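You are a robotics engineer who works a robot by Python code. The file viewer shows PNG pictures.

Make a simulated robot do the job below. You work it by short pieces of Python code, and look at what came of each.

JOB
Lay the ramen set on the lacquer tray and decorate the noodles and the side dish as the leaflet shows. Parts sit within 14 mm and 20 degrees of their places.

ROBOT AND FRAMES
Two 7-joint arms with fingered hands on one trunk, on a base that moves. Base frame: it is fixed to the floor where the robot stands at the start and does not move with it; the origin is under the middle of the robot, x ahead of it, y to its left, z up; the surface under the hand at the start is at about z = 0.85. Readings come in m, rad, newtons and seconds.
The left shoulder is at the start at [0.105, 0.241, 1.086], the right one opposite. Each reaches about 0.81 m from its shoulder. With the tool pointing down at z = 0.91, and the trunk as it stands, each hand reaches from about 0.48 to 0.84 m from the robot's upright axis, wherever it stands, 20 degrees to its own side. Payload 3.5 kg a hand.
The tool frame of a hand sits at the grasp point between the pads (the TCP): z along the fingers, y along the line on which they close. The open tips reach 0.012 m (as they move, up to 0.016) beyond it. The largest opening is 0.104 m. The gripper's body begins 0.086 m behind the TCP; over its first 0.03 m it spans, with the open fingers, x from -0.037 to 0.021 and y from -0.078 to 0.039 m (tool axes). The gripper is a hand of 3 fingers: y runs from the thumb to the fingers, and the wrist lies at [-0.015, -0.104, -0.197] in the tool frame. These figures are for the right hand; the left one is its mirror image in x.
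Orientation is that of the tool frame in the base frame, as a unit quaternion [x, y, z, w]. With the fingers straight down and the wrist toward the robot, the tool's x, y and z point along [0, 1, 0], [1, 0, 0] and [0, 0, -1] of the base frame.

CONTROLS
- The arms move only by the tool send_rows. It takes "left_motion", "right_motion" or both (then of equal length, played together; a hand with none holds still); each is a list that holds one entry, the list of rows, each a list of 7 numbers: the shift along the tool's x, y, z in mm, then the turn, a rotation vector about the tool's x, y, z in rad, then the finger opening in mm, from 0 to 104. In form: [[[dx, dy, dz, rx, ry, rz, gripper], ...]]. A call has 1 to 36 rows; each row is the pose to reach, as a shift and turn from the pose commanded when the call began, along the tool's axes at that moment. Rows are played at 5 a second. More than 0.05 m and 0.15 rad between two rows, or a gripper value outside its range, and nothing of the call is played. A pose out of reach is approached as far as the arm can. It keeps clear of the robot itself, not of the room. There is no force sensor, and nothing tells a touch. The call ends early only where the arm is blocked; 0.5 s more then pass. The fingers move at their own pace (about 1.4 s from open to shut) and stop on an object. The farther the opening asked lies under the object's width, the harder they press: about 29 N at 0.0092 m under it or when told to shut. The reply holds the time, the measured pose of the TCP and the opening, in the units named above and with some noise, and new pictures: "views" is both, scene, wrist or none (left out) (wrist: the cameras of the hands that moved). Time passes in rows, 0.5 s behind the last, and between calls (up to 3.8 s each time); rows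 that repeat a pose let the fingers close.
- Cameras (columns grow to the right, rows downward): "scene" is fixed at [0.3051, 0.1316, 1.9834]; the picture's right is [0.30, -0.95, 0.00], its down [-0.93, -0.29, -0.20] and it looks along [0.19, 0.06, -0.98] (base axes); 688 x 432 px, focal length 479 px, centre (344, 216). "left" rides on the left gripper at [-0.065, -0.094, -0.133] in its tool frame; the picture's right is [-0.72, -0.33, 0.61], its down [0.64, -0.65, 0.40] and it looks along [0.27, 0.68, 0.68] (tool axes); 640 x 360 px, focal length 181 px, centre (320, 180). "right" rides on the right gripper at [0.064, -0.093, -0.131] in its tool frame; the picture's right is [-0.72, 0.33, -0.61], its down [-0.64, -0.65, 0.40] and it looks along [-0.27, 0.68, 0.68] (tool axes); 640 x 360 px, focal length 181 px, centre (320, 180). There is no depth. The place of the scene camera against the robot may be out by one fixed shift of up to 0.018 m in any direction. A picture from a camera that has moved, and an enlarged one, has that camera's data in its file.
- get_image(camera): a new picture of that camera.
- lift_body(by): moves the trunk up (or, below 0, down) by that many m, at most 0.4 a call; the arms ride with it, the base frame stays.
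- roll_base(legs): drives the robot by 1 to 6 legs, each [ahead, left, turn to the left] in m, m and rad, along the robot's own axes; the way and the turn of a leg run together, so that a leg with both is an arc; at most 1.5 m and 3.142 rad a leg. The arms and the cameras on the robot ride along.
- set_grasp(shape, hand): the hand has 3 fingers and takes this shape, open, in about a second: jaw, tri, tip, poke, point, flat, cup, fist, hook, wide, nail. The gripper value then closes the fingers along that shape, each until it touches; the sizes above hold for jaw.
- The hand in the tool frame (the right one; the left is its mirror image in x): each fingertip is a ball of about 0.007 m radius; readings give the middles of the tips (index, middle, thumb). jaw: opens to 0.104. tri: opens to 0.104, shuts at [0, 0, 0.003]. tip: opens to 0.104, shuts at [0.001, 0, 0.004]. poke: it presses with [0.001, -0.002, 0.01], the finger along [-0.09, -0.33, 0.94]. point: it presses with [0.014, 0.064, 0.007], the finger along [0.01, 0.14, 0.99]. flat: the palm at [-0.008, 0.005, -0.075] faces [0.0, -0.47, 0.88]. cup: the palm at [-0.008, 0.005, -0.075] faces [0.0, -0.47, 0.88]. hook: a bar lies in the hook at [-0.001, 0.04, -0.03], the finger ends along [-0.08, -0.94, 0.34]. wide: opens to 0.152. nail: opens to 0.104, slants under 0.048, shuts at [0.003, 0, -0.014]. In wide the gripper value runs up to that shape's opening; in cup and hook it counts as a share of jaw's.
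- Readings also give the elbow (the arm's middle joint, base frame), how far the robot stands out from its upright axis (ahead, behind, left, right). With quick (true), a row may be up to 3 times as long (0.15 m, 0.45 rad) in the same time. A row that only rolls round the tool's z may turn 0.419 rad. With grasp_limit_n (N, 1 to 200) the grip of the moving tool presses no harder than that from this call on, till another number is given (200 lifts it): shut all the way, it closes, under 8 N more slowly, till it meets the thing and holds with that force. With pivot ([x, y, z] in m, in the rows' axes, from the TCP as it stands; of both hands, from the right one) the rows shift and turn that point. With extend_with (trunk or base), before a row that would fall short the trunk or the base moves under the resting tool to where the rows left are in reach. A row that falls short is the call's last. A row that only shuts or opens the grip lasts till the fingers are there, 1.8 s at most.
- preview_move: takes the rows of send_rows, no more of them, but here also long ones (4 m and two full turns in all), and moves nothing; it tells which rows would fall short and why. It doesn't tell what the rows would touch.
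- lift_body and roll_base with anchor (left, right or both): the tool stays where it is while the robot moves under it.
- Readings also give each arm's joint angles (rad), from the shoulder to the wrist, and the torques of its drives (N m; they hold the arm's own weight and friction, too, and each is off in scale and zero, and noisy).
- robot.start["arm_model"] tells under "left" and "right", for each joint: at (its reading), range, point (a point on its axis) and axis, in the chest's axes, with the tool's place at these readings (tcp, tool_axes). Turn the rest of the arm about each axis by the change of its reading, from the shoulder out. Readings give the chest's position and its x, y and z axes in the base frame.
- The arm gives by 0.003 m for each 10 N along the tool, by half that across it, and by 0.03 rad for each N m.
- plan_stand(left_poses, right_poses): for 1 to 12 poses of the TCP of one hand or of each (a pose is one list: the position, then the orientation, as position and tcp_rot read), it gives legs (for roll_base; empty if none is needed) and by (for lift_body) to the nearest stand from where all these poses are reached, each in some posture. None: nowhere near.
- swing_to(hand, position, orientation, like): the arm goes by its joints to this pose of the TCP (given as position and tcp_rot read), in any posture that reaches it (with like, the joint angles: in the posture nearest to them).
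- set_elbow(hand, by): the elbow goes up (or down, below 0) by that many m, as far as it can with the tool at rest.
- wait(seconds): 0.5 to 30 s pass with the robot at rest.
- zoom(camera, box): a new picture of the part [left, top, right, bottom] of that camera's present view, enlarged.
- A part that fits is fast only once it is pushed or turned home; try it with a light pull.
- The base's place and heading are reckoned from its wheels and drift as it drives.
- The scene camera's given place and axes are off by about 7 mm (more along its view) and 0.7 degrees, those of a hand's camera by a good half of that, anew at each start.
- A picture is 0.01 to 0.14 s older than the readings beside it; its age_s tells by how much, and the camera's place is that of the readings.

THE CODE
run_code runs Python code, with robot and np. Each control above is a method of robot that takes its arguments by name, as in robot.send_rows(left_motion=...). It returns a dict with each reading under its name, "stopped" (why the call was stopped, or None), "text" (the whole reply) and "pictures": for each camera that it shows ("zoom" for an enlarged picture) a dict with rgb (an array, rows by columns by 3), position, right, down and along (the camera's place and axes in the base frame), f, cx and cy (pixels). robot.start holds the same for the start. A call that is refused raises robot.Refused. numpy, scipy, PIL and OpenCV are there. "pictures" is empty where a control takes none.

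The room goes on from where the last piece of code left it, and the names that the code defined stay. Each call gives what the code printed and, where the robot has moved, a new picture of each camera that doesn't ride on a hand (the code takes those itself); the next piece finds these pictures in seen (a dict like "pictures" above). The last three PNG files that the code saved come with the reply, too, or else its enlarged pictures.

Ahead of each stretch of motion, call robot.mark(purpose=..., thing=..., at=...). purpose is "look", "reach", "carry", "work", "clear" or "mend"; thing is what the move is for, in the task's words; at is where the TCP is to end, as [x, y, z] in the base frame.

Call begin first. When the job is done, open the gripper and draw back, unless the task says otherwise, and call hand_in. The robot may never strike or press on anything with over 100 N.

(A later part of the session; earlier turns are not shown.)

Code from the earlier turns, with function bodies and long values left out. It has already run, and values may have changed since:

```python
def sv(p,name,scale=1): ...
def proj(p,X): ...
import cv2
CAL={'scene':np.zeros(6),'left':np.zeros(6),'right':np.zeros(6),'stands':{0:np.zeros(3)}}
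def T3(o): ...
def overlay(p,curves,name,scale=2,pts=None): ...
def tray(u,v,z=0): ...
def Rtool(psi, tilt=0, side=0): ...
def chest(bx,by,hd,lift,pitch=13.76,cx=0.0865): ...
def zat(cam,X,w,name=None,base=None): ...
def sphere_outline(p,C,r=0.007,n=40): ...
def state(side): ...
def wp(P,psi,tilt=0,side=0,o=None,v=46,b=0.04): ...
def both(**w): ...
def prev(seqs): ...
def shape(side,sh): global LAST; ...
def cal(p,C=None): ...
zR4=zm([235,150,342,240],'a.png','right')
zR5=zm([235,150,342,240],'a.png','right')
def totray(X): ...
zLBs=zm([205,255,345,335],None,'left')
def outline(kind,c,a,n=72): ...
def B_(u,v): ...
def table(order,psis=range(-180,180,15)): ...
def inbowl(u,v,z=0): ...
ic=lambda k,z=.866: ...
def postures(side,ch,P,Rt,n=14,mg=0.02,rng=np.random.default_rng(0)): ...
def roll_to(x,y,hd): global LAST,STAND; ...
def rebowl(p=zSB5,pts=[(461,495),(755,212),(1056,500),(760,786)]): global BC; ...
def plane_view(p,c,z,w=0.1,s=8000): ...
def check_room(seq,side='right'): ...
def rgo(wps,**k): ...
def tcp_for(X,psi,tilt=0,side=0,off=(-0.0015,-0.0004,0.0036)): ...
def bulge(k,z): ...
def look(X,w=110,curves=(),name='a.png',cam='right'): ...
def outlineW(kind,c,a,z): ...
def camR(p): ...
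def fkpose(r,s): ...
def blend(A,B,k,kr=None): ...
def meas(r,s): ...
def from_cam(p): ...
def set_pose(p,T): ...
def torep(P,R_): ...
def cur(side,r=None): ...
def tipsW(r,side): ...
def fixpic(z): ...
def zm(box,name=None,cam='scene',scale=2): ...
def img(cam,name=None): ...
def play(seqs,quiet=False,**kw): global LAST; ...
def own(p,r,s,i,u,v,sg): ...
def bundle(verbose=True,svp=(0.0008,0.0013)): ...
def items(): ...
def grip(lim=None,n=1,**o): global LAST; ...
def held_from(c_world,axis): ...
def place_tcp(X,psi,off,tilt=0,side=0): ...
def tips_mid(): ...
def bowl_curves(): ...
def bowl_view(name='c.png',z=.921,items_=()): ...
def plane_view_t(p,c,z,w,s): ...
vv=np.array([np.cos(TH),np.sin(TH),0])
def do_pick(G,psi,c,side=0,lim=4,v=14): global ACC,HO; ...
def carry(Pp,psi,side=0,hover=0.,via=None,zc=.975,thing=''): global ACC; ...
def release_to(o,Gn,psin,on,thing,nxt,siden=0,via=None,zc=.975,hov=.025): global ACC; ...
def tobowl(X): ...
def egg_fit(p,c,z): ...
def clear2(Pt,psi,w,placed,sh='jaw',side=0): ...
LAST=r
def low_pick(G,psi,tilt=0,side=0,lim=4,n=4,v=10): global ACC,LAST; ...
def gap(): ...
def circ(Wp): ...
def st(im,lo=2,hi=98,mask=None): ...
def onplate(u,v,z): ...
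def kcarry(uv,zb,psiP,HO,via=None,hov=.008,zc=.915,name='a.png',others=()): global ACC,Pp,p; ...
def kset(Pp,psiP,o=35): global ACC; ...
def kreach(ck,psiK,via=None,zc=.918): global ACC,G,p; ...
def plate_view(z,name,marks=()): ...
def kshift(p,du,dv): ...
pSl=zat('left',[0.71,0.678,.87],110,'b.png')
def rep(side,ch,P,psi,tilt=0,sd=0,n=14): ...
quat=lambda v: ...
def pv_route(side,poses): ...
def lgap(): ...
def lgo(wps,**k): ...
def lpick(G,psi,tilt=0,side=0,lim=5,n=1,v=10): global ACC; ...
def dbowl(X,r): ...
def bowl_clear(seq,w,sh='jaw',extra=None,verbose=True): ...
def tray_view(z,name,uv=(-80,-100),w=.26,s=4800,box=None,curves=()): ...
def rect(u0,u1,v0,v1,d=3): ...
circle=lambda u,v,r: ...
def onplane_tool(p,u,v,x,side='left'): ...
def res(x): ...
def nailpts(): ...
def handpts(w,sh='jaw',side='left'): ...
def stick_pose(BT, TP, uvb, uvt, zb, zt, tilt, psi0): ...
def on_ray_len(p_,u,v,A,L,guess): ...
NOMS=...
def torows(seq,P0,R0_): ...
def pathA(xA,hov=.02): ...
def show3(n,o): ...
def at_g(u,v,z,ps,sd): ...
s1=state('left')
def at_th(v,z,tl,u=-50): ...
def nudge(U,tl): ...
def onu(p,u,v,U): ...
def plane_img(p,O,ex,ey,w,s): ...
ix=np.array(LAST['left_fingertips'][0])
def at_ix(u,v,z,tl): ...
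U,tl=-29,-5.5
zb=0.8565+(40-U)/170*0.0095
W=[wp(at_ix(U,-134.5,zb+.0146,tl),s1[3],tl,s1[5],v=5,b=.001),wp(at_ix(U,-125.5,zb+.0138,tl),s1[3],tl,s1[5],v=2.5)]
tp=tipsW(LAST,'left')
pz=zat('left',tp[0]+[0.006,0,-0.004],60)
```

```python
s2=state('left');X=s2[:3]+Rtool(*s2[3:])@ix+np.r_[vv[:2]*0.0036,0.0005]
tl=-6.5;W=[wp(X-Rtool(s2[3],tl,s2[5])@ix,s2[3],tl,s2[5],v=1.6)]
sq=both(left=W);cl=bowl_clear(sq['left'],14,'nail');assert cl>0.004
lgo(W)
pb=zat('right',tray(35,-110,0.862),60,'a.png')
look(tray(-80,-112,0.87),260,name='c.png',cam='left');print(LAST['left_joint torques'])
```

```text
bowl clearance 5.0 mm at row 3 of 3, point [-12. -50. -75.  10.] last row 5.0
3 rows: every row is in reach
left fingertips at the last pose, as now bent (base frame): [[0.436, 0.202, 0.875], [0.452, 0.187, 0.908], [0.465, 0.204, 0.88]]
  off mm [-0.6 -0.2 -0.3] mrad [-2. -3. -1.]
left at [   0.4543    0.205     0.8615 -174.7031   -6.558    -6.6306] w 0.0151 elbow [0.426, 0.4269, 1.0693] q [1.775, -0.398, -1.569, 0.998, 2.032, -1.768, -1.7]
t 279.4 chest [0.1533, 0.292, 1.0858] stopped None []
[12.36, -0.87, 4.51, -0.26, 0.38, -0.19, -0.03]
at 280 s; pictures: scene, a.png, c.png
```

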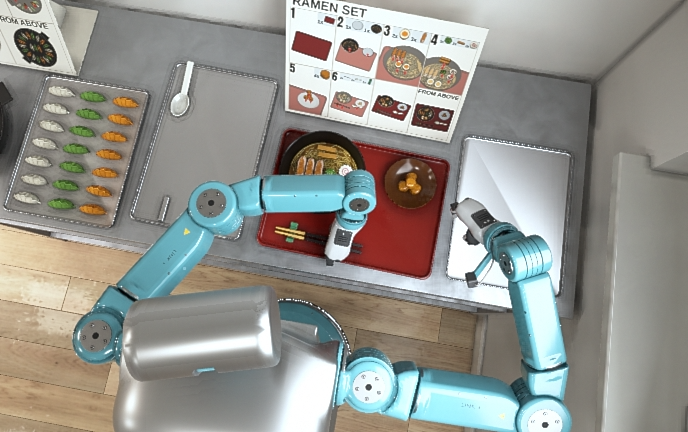

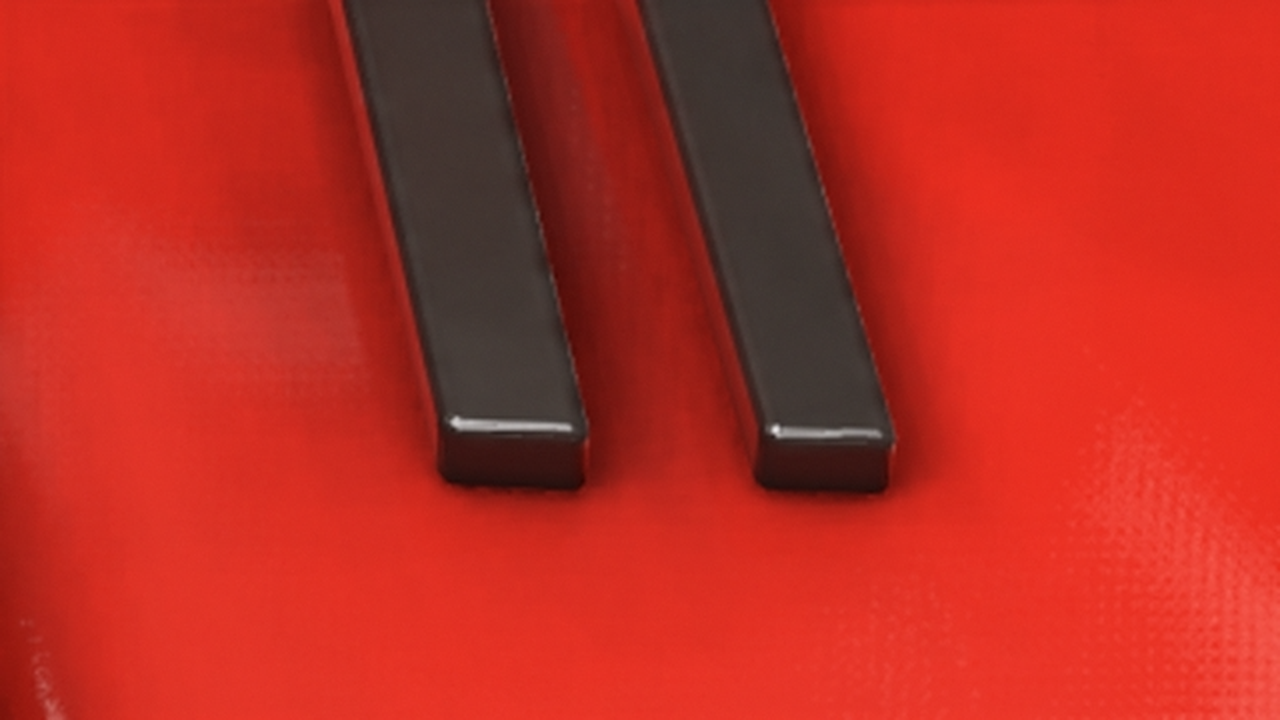

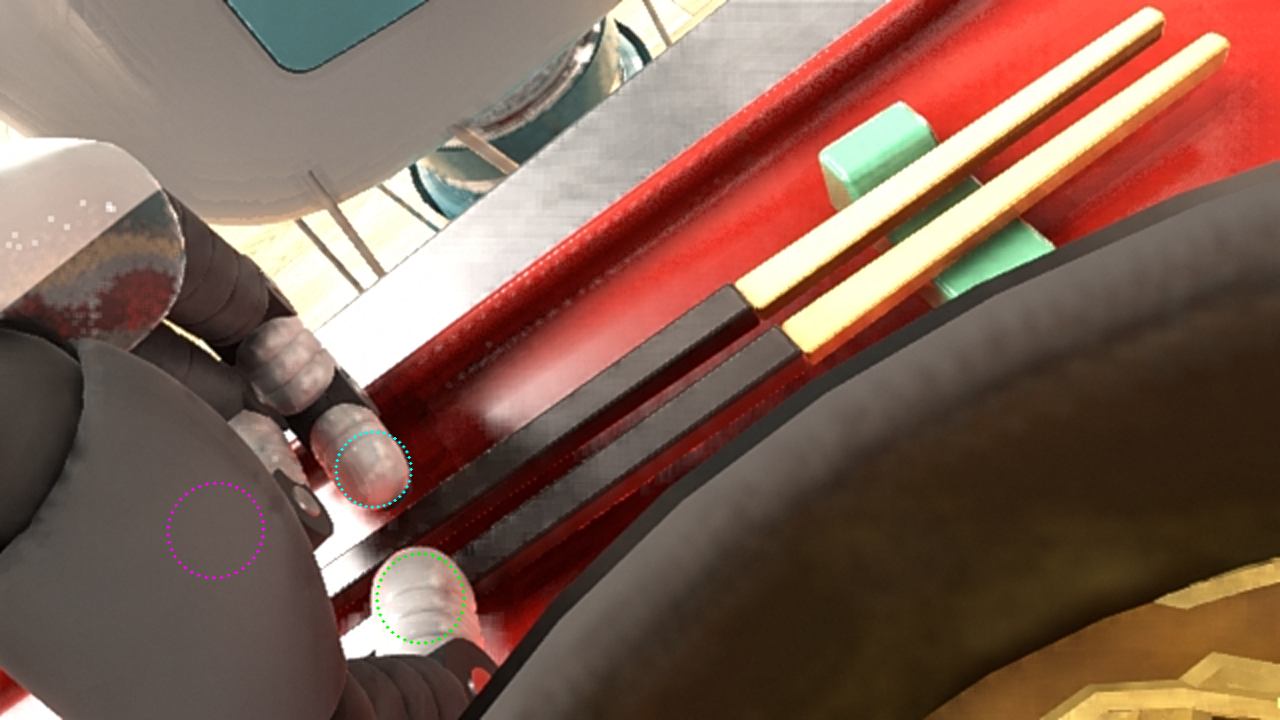

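```python
SP=np.array([0.712,0.678,0.875])
ps=zat('scene',SP,115,'a.png')
def world_view(p,X,z,w,s):
    return plane_img(p,np.array([X[0],X[1],z]),np.array([0,-1.,0]),np.array([-1.,0,0]),w,s)
im=world_view(ps,SP,0.868,.18,6000).copy();sv(im,'b.png')
zm([405,88,465,140],'c.png')
print(pathA if 'pathA' in globals() else None)
```

```text
<function pathA at 0x7fcf386a7ba0>
at 280 s; pictures: a.png, b.png, c.png
```

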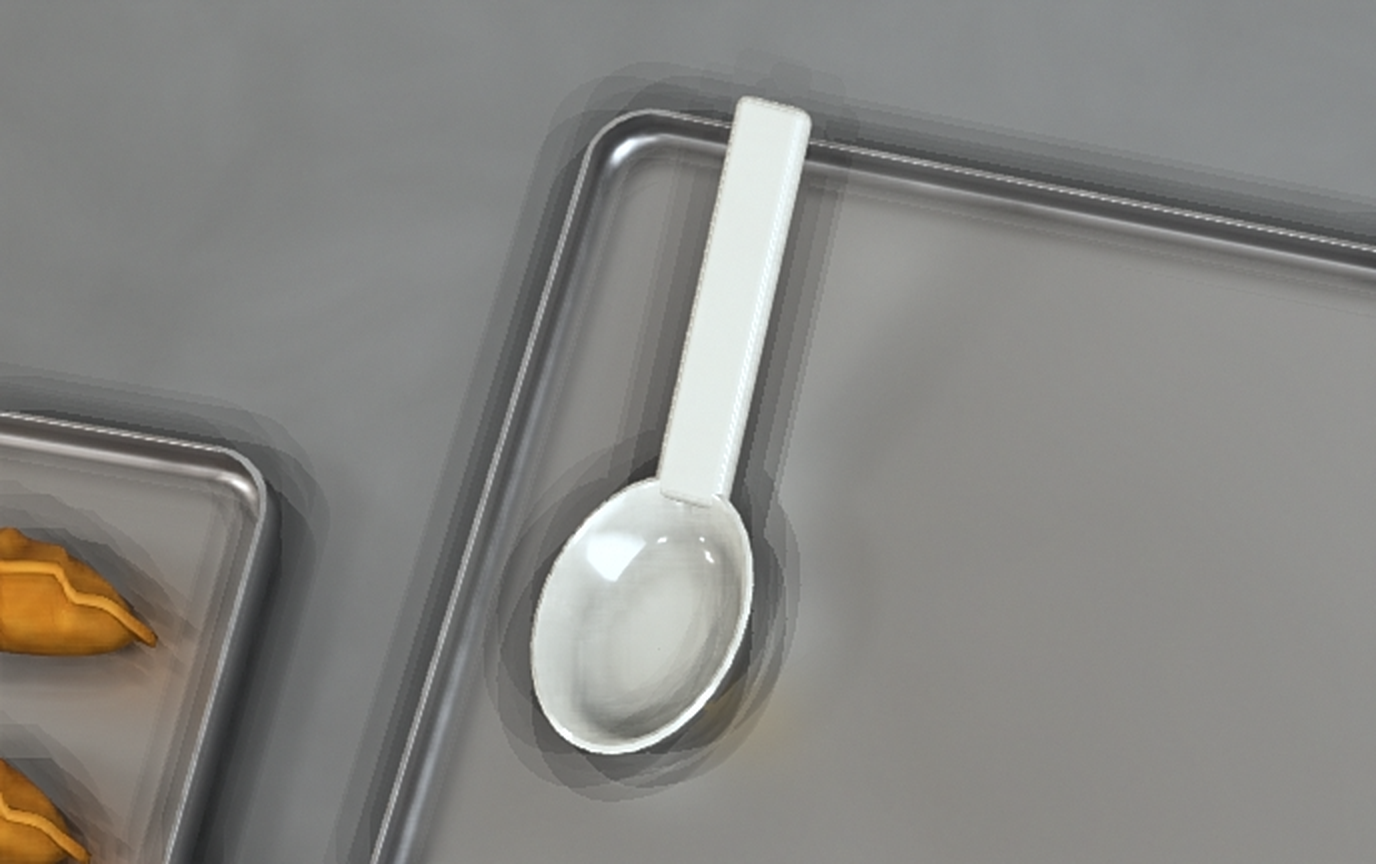

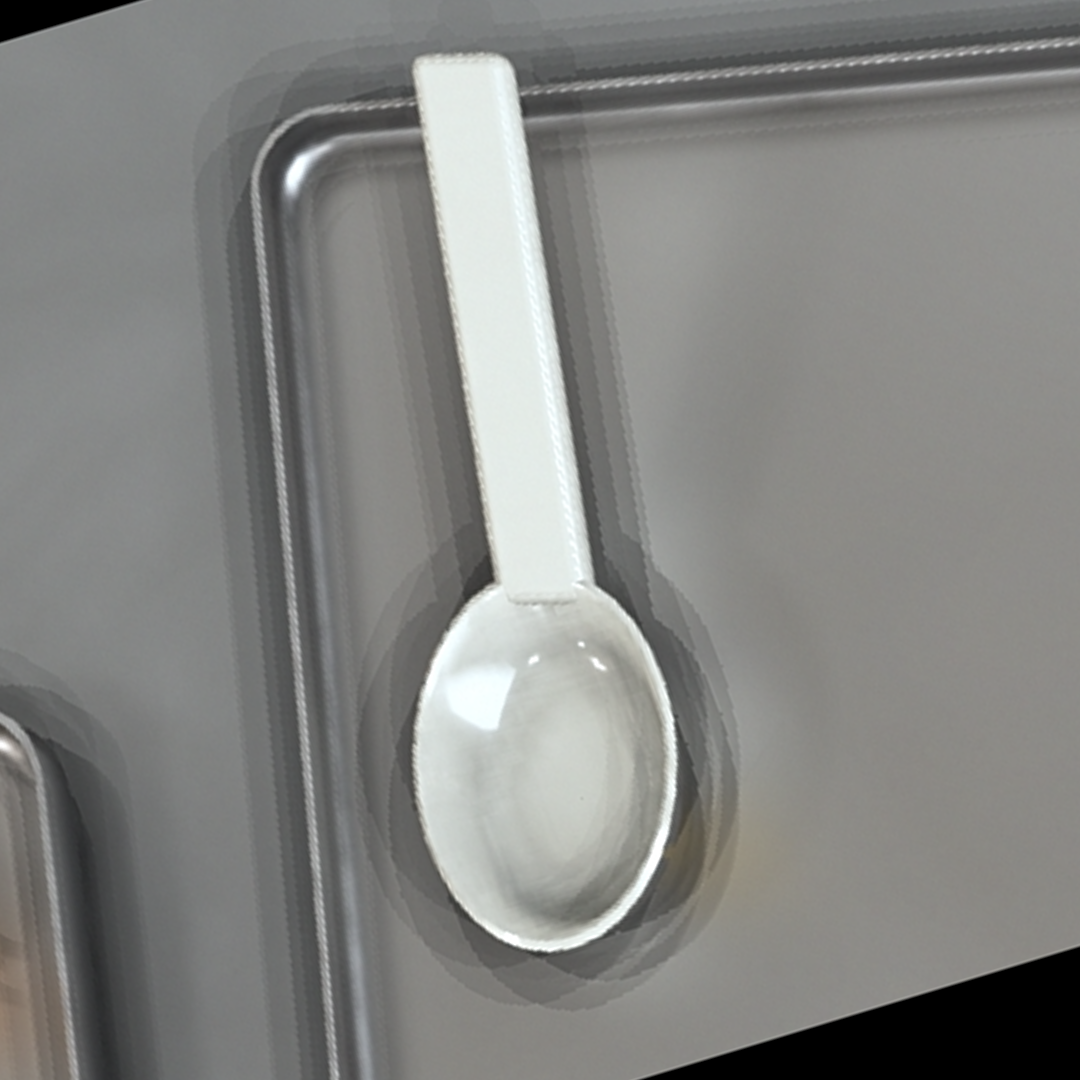

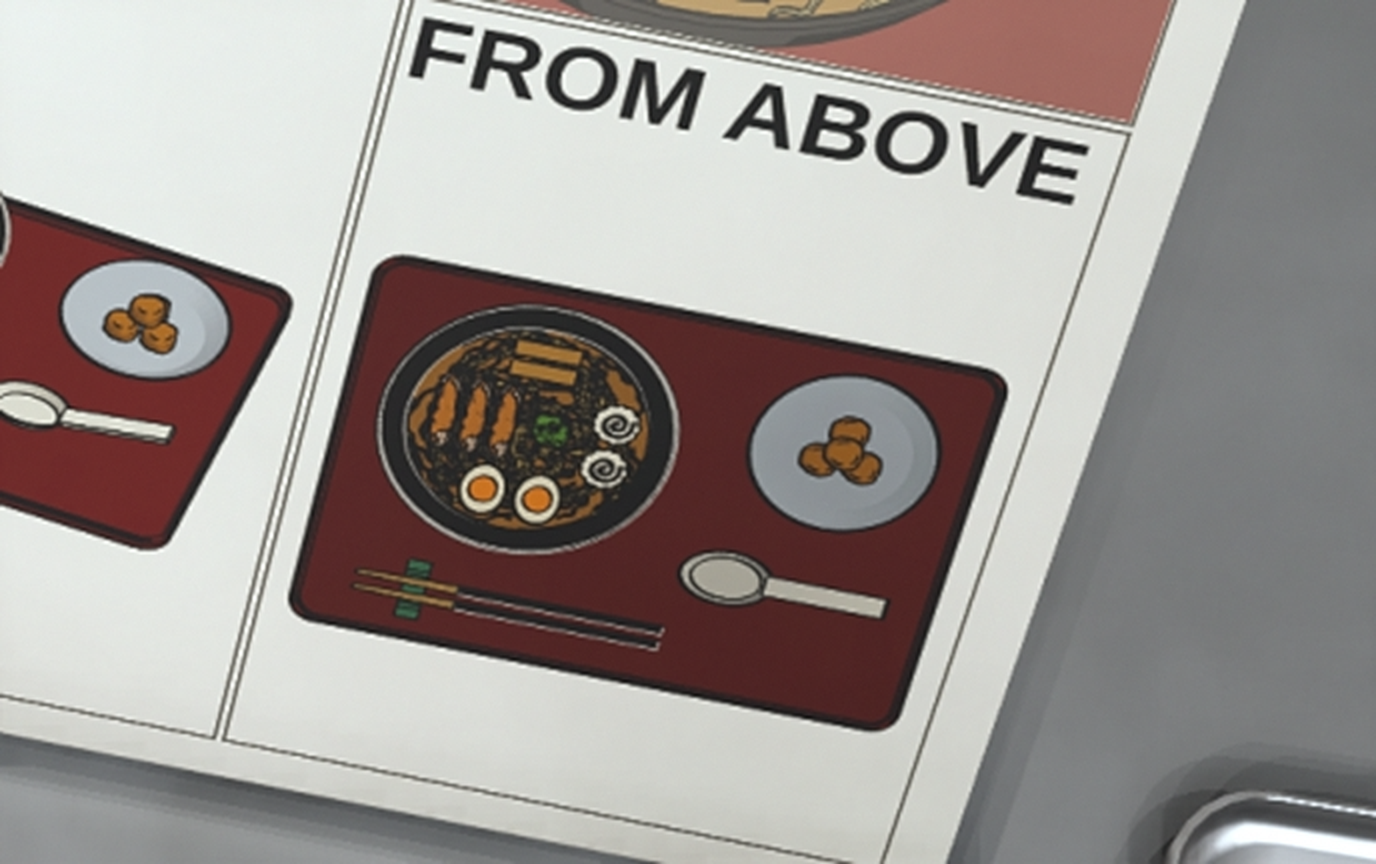

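```python
print(LAST['robot x, y, heading'], CAL['stands'])
print(robot.start['arm_model']['left'])
Gs=np.array([0.718,0.6775,0.8745]);Pp=tray(113,-49.7,0.877);print(Pp)
for nm,ps1,ps2,sd in [('A',91,4.8,-18),('B',-89,-175.2,18)]:
    print(nm,'pick',rep('left',chest(0.068,0.282,7.6,0),Gs,ps1,0,sd))
    for st in [(0.068,0.282,7.6),(0.068,0.282,-7),(0.068,0.282,-15),(0.06,0.2,7.6),(0.055,0.13,5),(0.06,0.2,-5)]:
        print('   place',st,rep('left',chest(*st,0),Pp,ps2,0,sd))
```

```text
[0.0682, 0.2817, 0.133] {0: array([0., 0., 0.]), 1: array([0.0019, 0.0009, 0.0012]), 2: array([0.002 , 0.0025, 0.0028])}
{'at': [2.16142, 0.98943, -0.91124, 1.94517, 1.56573, -2.0101, 0.90076], 'range': [[-1.15192, 2.96706], [-0.40143, 2.56563], [-2.56563, 2.56563], [0.03491, 2.51327], [-2.86234, 2.86234], [-2.00713, 2.00713], [-3.00197, 3.00197]], 'point': [[0.02, 0.1735, 0.0], [0.02, 0.2405, 0.0], [0.0613, 0.3161, 0.0277], [0.1635, 0.4801, 0.1174], [0.1802, 0.4347, 0.1976], [0.1852, 0.3004, 0.3309], [0.2278, 0.3004, 0.2961]], 'axis': [[0.0, -1.0, 0.0], [-0.5569, 0.0, 0.8306], [-0.4561, -0.8357, -0.3058], [0.8655, -0.3365, -0.3711], [-0.0261, 0.7095, -0.7042], [-0.4959, -0.6209, -0.6071], [-0.7745, 0.0, 0.6326]], 'slides': [False, False, False, False, False, False, False], 'tcp': [0.3335, 0.2853, 0.1641], 'tool_axes': [[0.0001, 1.0, 0.0], [0.9713, -0.0001, 0.2378], [0.2378, 0.0, -0.9713]]}
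[0.5232 0.0696 0.877 ]
A pick (np.float64(0.49), array([ 1.95,  0.51, -1.92,  1.24,  1.08, -1.52,  2.35]), array([0.4 , 0.69, 1.11]))
   place (0.068, 0.282, 7.6) None
   place (0.068, 0.282, -7) (np.float64(0.27), array([ 1.65, -0.13, -1.52,  1.69,  0.71, -1.67,  2.05]), array([0.48, 0.41, 1.04]))
   place (0.068, 0.282, -15) (np.float64(0.42), array([ 1.98,  0.02, -1.8 ,  1.85,  0.98, -1.49,  2.38]), array([0.52, 0.39, 1.13]))
   place (0.06, 0.2, 7.6) (np.float64(0.24), array([ 1.71, -0.16, -1.58,  1.72,  0.77, -1.5 ,  1.95]), array([0.43, 0.42, 1.06]))
   place (0.055, 0.13, 5) (np.float64(0.52), array([ 1.87,  0.12, -1.71,  1.98,  0.85, -1.4 ,  2.08]), array([0.44, 0.41, 1.1 ]))
   place (0.06, 0.2, -5) (np.float64(0.48), array([ 1.93,  0.08, -1.76,  1.96,  0.91, -1.45,  2.26]), array([0.49, 0.4 , 1.12]))
B pick (np.float64(0.18), array([ 1.81,  0.4 , -1.92,  0.21, -0.52,  1.47,  1.09]), array([0.41, 0.66, 1.08]))
   place (0.068, 0.282, 7.6) None
   place (0.068, 0.282, -7) (np.float64(0.09), array([ 1.72, -0.32, -1.42,  0.63,  2.09, -1.62, -2.07]), array([0.46, 0.35, 1.07]))
   place (0.068, 0.282, -15) (np.float64(0.41), array([ 1.76,  0.01, -1.54,  1.03,  2.21, -1.45, -1.92]), array([0.52, 0.38, 1.07]))
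   place (0.06, 0.2, 7.6) None
   place (0.055, 0.13, 5) (np.float64(0.27), array([ 1.77, -0.13, -1.57,  0.91,  2.24, -1.65, -2.18]), array([0.44, 0.34, 1.08]))
   place (0.06, 0.2, -5) (np.float64(0.37), array([ 1.78, -0.03, -1.58,  1.03,  2.26, -1.52, -2.04]), array([0.48, 0.37, 1.08]))
at 280 s; pictures: none, as the robot has not moved
```

```python
ACC=18.
s2=state('left');print(s2)
Hs=np.array([0.703,0.6775,0.925])
Wsp=[wp(s2[:3]+[-.004,0.002,.02],s2[3],-10,-6.5,v=14,b=.01),wp([.437,.30,.903],-172,-15.5,-5,v=40,b=.03),wp([.447,.395,.912],-158,-14,-3,b=.04),wp([.505,.50,.918],-106,-6,-1,b=.05),wp([.60,.588,.925],-15,0,-3,b=.05),wp(Hs,91,0,-18)]
sq=both(left=Wsp);prev(sq);bowl_clear(sq['left'][2:],14,'nail');check_room(sq['left'],'left')
print({k:v for k,v in LAST.items() if 'stand' in k or 'elbow' in k or 'out' in k})
print(LAST['text'][-900:])
```

```text
[   0.4542    0.2049    0.8614 -174.7139   -6.5872   -6.649 ]
39 rows: every row is in reach
left fingertips at the last pose, as now bent (base frame): [[0.701, 0.688, 0.941], [0.68, 0.669, 0.968], [0.701, 0.658, 0.943]]
bowl clearance 10.9 mm at row 1 of 37, point [ -3. -42. -50.  11.] last row 210.0
room (sill/wall, leaflet, lowest): {'wrist': (np.float64(0.448), np.float64(0.254), np.float64(1.023)), 'cam': (np.float64(0.557), np.float64(0.247), np.float64(0.994)), 'knuckle': (np.float64(0.506), np.float64(0.216), np.float64(0.889)), 'palm': (np.float64(0.474), np.float64(0.238), np.float64(0.942))}
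{'left_elbow': [0.426, 0.4269, 1.0693], 'right_elbow': [0.2381, -0.2468, 1.0854], "left joints allow a turn about the tool's z of": [0.0, -3.316], 'stands out': [0.502, 0.24, 0.309, 0.605]}
3]]
left_joint angles: [1.775, -0.398, -1.569, 0.998, 2.032, -1.768, -1.7]
left_joint torques: [12.36, -0.87, 4.51, -0.26, 0.38, -0.19, -0.03]
left_elbow: [0.426, 0.4269, 1.0693]
right_position: [0.5469, -0.0537, 0.9893]
right_tcp_rot: [0.425, 0.905, 0.0, 0.001]
right_width: 0.0397
right_shape: tip
right_fingertips: [[0.0, 0.0266, 0.0034], [-0.0097, -0.0045, -0.0483], [-0.0003, -0.0275, 0.0027]]
right_joint angles: [1.974, 1.676, -1.337, 2.066, 1.833, -1.281, -0.134]
right_joint torques: [3.33, -1.82, 6.02, -1.01, 0.13, 0.48, 0.12]
right_elbow: [0.2381, -0.2468, 1.0854]
left joints allow a turn about the tool's z of: [0.0, -3.316]
trunk travel left (down, up): [-0.18, 0.574]
robot x, y, heading: [0.0682, 0.2817, 0.133]
stands out: [0.502, 0.24, 0.309, 0.605]
chest position: [0.1533, 0.292, 1.0858]
chest axes: [[0.961, 0.1308, -0.2435], [-0.1349, 0.9909, 0.0001], [0.2413, 0.0328, 0.9699]]
at 280 s; pictures: scene
```

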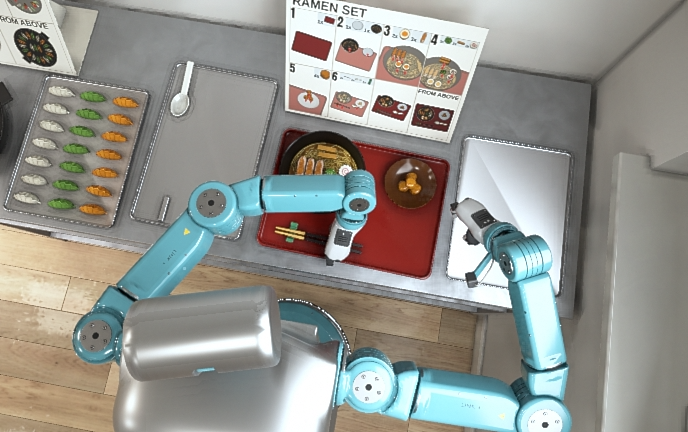

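```python
_old_nail=nailpts
def nailpts():
    H=_old_nail();return np.r_[H,np.array([[-3,-36,-17,9],[-3,-39,-32,10],[-4,32,-16,8],[-5,45,-38,9]])/1000]
Wsp[0]=wp(s2[:3]+[-.009,0.002,.02],s2[3],-10,-6.5,v=14,b=.01)
sq=both(left=Wsp);ok=prev(sq);c1=bowl_clear(sq['left'],14,'nail');c2=bowl_clear(sq['left'][3:],14,'nail')
assert ok and c1>0.005 and c2>0.008
robot.mark(purpose='reach',thing='spoon',at=[0.718,0.6775,0.875])
play(sq);shape('left','jaw')
q=tray_view(0.865,'a.png',uv=(-65,-108),w=.26,s=4400,curves=NOMS)
ph=look(np.array([0.712,0.678,0.872]),260,name='b.png',cam='left')
```

```text
39 rows: every row is in reach
left fingertips at the last pose, as now bent (base frame): [[0.701, 0.688, 0.941], [0.68, 0.669, 0.968], [0.701, 0.658, 0.943]]
bowl clearance 11.8 mm at row 1 of 39, point [-12. -50. -75.  10.] last row 210.0
bowl clearance 15.9 mm at row 1 of 36, point [ -3. -39. -32.  10.] last row 210.0
  off mm [1.3 1.  3.2] mrad [-1. -6. -0.]
  off mm [ 1.  -0.4  0.9] mrad [ 1.  2. -0.]
left at [  0.7034   0.6773   0.9253  90.9941   0.0346 -17.946 ] w 0.0151 elbow [0.3881, 0.7052, 1.1082] q [1.936, 0.571, -1.674, 1.337, 0.986, -1.723, 2.265]
t 288.6 chest [0.1533, 0.2933, 1.0854] stopped None []
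jaw 0.0971 [[-0.0049, 0.0571, 0.0029], [0.011, 0.0549, 0.0043], [-0.0007, -0.0582, 0.0013]]
at 290 s; pictures: scene, a.png, b.png
```

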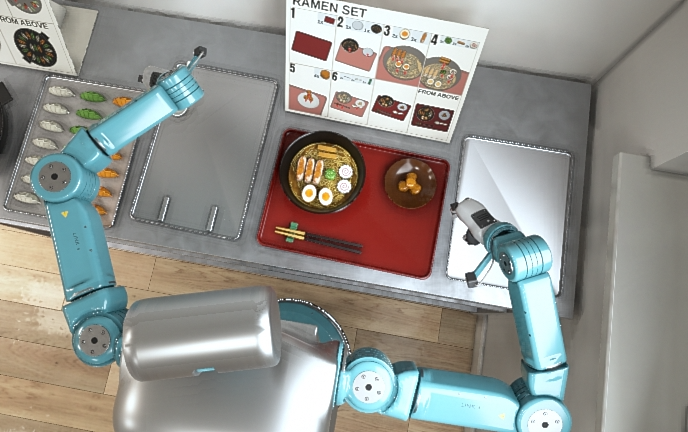

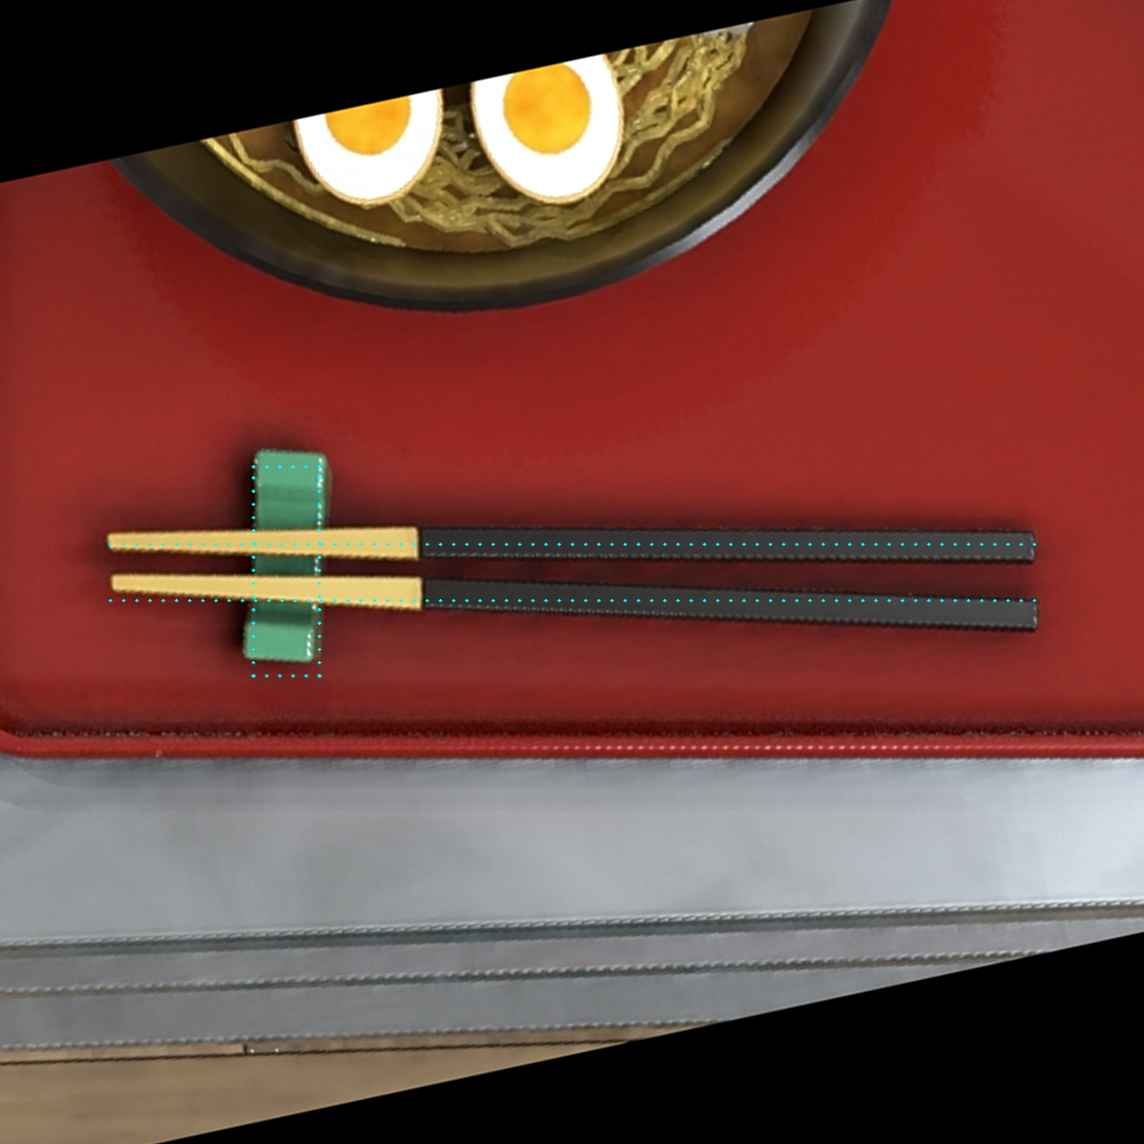

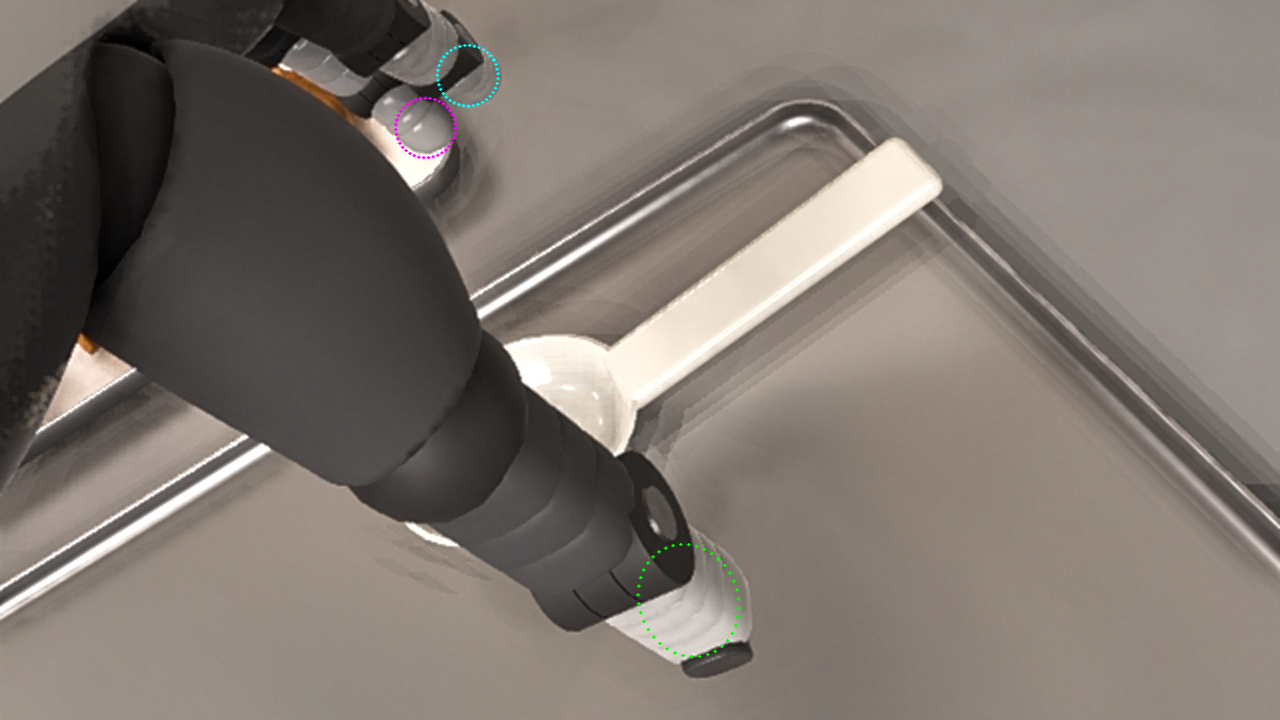

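```python
ph2=zat('left',np.array([0.738,0.678,0.878]),130,'a.png')
sv(ps,'b.png',2)
print(cal(ph2)['position'])
```

```text
[0.7199 0.5873 1.0672]
at 290 s; pictures: a.png, b.png
```

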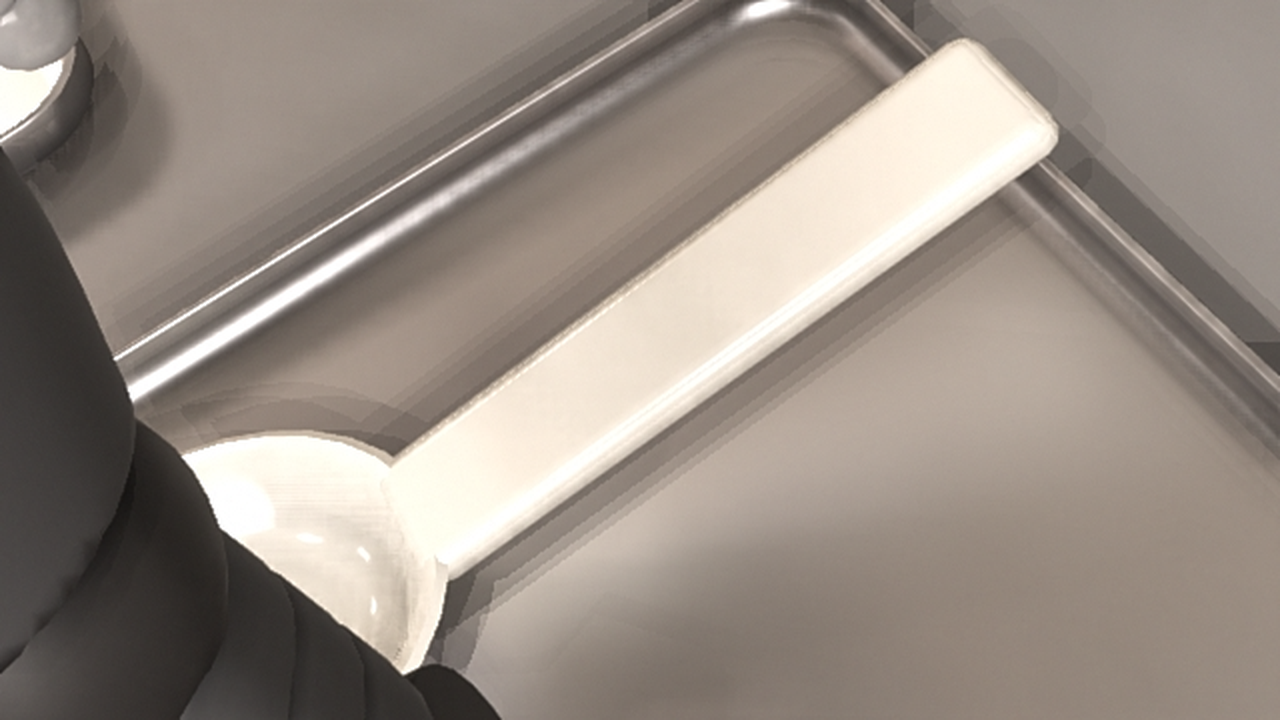

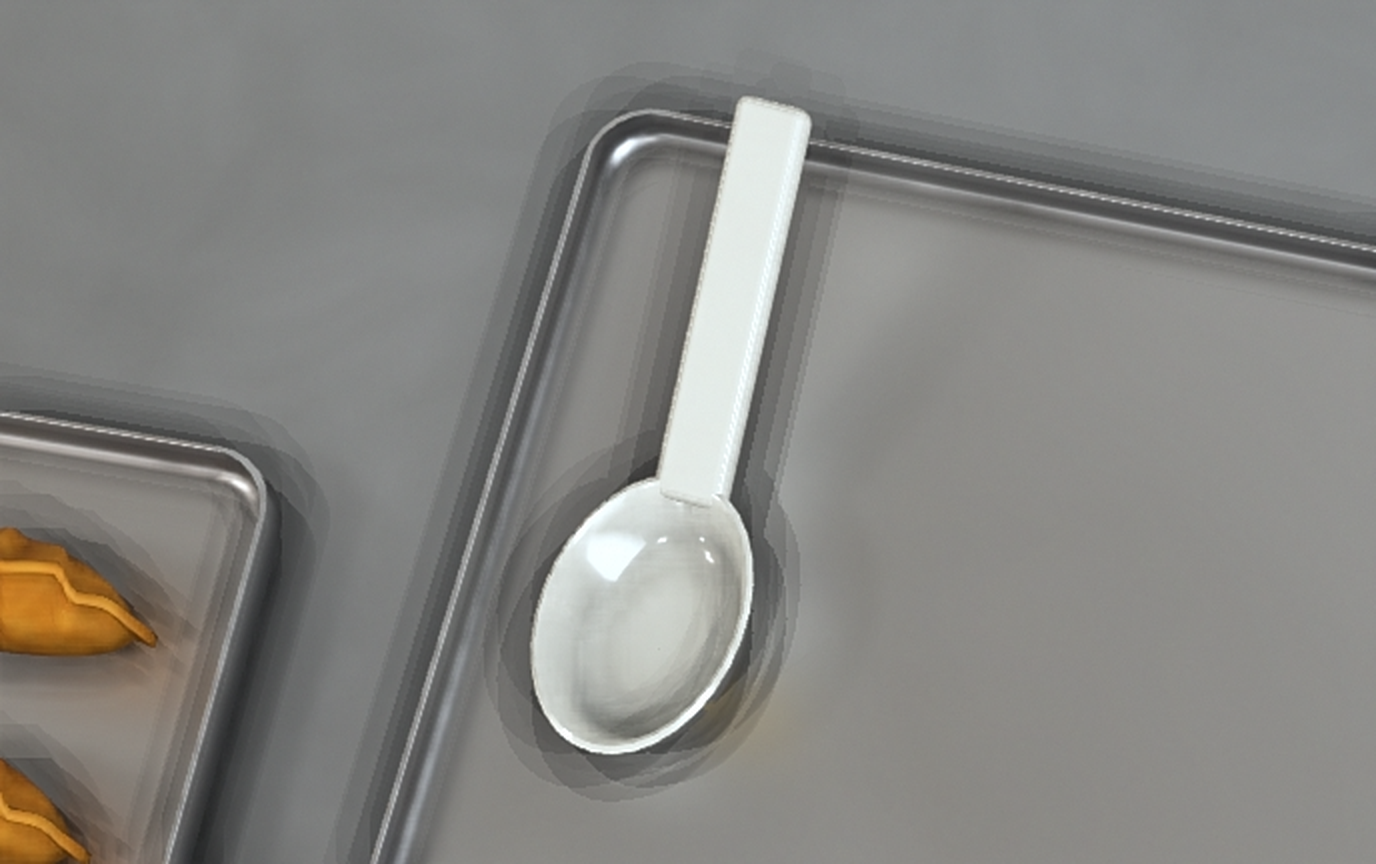

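```python
pr=look(np.array([0.712,0.678,0.885]),62,name='a.png',cam='right')
overlay(pr,[sphere_outline(pr,c) for c in tipsW(LAST,'left')],'a.png')
for nm,o in [('end L',[(ph2,962,38),(ps,738,96)]),('end R top',[(ph2,1048,122),(ps,803,112)]),('junction L',[(ph2,396,458),(ps,657,477)]),('junction R',[(ph2,447,580),(ps,728,500)])]:
    print(nm,T3(o))
```

```text
end L (array([0.7872, 0.6939, 0.8811]), [0.000989522904739391, 0.0009895229047397417])
end R top (array([0.7961, 0.6898, 0.8608]), [0.0010213946850745376, 0.001021394685074651])
junction L (array([0.7071, 0.6887, 0.8627]), [0.0007600257829458764, 0.0007600257829458091])
junction R (array([0.7065, 0.6724, 0.8626]), [0.0006588545278650808, 0.000658854527865117])
at 290 s; pictures: a.png
```

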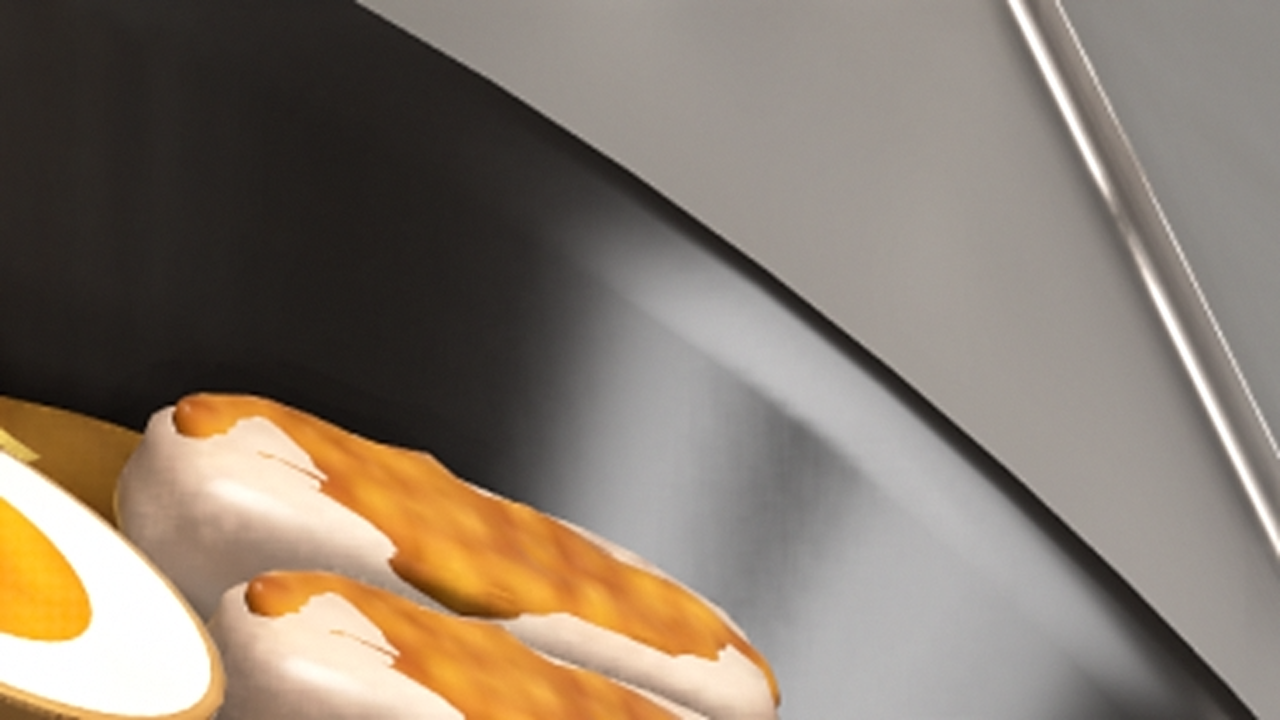

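```python
def allpics():
    out={}
    def visit(k,v,d=0):
        if isinstance(v,dict):
            if 'rgb' in v and 'along' in v: out.setdefault(id(v['rgb']),(k,v))
            elif d<2:
                for a,b in list(v.items())[:60]: visit(f'{k}[{a!r}]',b,d+1)
        elif isinstance(v,(list,tuple)) and d<2 and len(v)<400:
            for i,b in enumerate(v): visit(f'{k}[{i}]',b,d+1)
    for k,v in list(globals().items()):
        if not k.startswith('_'): visit(k,v)
    return list(out.values())
J=np.array([0.704,0.678,0.868]);E=np.array([0.782,0.679,0.893]);cands=[]
for k,p in allpics():
    try: c=cal(p)
    except Exception as e: continue
    h,w=p['rgb'].shape[:2];ok=True
    for X in (J,):
        d=X-c['position']
        if d@c['along']<=0.02: ok=False;break
        u,v=proj(c,X)
        if not(0<u<w and 0<v<h): ok=False
    if ok: cands.append((k,p));print(k,c['position'].round(3),round(c['f']/(d@c['along'])/1000,2),'px/mm',int(u),int(v))
```

```text
zd [0.305 0.132 1.988] 0.93 px/mm 293 102
L [0.358 0.228 1.3  ] 0.28 px/mm 270 246
zL1 [0.358 0.228 1.3  ] 0.72 px/mm 191 68
o[0][0] [0.72  0.587 1.067] 4.29 px/mm 200 267
o[1][0] [0.305 0.132 1.988] 2.38 px/mm 343 245
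zw [0.305 0.132 1.988] 0.44 px/mm 131 59
S0 [0.305 0.132 1.988] 0.4 px/mm 183 93
zplate [0.305 0.132 1.988] 2.02 px/mm 145 197
zLb [0.358 0.228 1.3  ] 0.91 px/mm 255 5
pp[1][0] [0.38  0.717 1.3  ] 1.17 px/mm 181 341
pp[2][0] [0.38  0.716 1.3  ] 1.8 px/mm 66 354
pp[3][0] [0.38  0.716 1.3  ] 1.8 px/mm 71 349
KNOWN[7][0] [-0.058 -0.09  -0.131] 0.62 px/mm 53 27
R1 [0.385 0.364 1.309] 0.4 px/mm 172 88
L1 [0.379 0.716 1.301] 0.36 px/mm 394 154
zR1p [0.385 0.364 1.309] 1.5 px/mm 190 54
zL1p [0.379 0.716 1.301] 1.37 px/mm 179 280
zR1n [0.385 0.364 1.309] 1.03 px/mm 443 73
zL1n [0.379 0.716 1.301] 0.97 px/mm 12 117
zS1g [0.305 0.132 1.988] 1.04 px/mm 480 62
R2 [0.6   0.536 1.053] 0.76 px/mm 260 138
zS2 [0.305 0.132 1.988] 1.72 px/mm 142 189
zR2p [0.6   0.536 1.053] 1.12 px/mm 298 56
zR2n [0.6   0.536 1.053] 0.92 px/mm 312 105
S2 [0.305 0.132 1.988] 0.4 px/mm 183 93
zR2q [0.6   0.536 1.053] 1.12 px/mm 298 56
R3 [0.545 0.412 0.938] 0.6 px/mm 265 168
zR3 [0.545 0.412 0.938] 1.19 px/mm 281 97
zR4 [0.548 0.428 0.917] 2.52 px/mm 258 54
zR5 [0.537 0.408 0.967] 2.3 px/mm 197 127
zS5 [0.305 0.132 1.988] 2.38 px/mm 110 203
zR6 [0.537 0.411 0.996] 1.89 px/mm 192 117
zS6 [0.305 0.132 1.988] 2.38 px/mm 110 203
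RB [0.461 0.341 1.046] 0.43 px/mm 356 242
LB [0.429 0.828 1.043] 0.63 px/mm 267 307
zLBs [0.429 0.828 1.043] 2.86 px/mm 284 234
zRB3 [0.458 0.352 1.045] 1.33 px/mm 451 355
zRB4 [0.54  0.03  1.019] 0.8 px/mm 404 115
zR28 [0.541 0.03  1.018] 0.8 px/mm 410 53
zR45b [0.479 0.051 1.123] 0.7 px/mm 405 5
Ra [ 0.528 -0.101  1.124] 0.26 px/mm 286 62
La [0.425 0.676 1.119] 0.57 px/mm 300 294
zLa3 [0.425 0.676 1.119] 2.95 px/mm 268 152
pS [0.305 0.132 1.988] 2.49 px/mm 340 237
ph [0.72  0.587 1.067] 2.15 px/mm 306 193
pSl [0.425 0.676 1.119] 3.34 px/mm 342 187
at 290 s; pictures: none, as the robot has not moved
```

```python
def spoon_curves(x):
    # x: junction x,y, top z at junction, heading, slope, handle length, width, thickness, rim z
    jx,jy,jz,hd,sl,Lh,w,t,zr=x;a=np.radians(hd);e=np.array([np.cos(a),np.sin(a),0]);n=np.array([-e[1],e[0],0]);s=np.radians(sl);d=e*np.cos(s)+[0,0,np.sin(s)];up=np.cross(d,n)
    J_=np.array([jx,jy,jz]);L=np.linspace(0,Lh,30)[:,None];Wd=np.linspace(-w/2,w/2,7)[:,None]
    top=np.r_[J_+d*L+n*w/2,J_+d*L-n*w/2,J_+d*Lh+n*Wd];bot=top-up*t
    th_=np.linspace(0,2*np.pi,60)[:,None];rim=np.r_[jx,jy,zr]-e*.0295+e*.031*np.cos(th_)+n*.022*np.sin(th_)
    return [top,bot,rim]
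sx=np.array([0.704,0.678,0.868,1,18,.082,.015,.004,.868])
def crop_overlay(p,curves,size=(680,430),pad=.25):
    c=cal(p);pts=[np.array([proj(c,X) for X in cv]) for cv in curves];A=np.concatenate(pts);lo,hi=A.min(0),A.max(0);ce=(lo+hi)/2;s=min(size[0]/((hi-lo)[0]*(1+pad)),size[1]/((hi-lo)[1]*(1+pad)))
    M=np.array([[s,0,size[0]/2-s*(ce[0]-.5)-.5],[0,s,size[1]/2-s*(ce[1]-.5)-.5]]);im=cv2.warpAffine(np.ascontiguousarray(p['rgb']),M,size,flags=cv2.INTER_CUBIC)
    for q_,col in zip(pts,[(255,0,0),(0,0,255),(0,160,0),(255,0,255),(0,255,255),(255,255,0)]):
        for u,v in q_: cv2.circle(im,(int((size[0]/2+s*(u-ce[0]))*16),int((size[1]/2+s*(v-ce[1]))*16)),18,col,-1,cv2.LINE_AA,4)
    return im
VIEWS=[zR4,zR5,zLBs,pSl,ps,ph2]
def sheet(x,name):
    ims=[crop_overlay(p,spoon_curves(x)) for p in VIEWS];sv(np.vstack([np.hstack(ims[i:i+2]) for i in (0,2,4)]),name)
sheet(sx,'a.png')
```

```text
at 290 s; pictures: a.png
```

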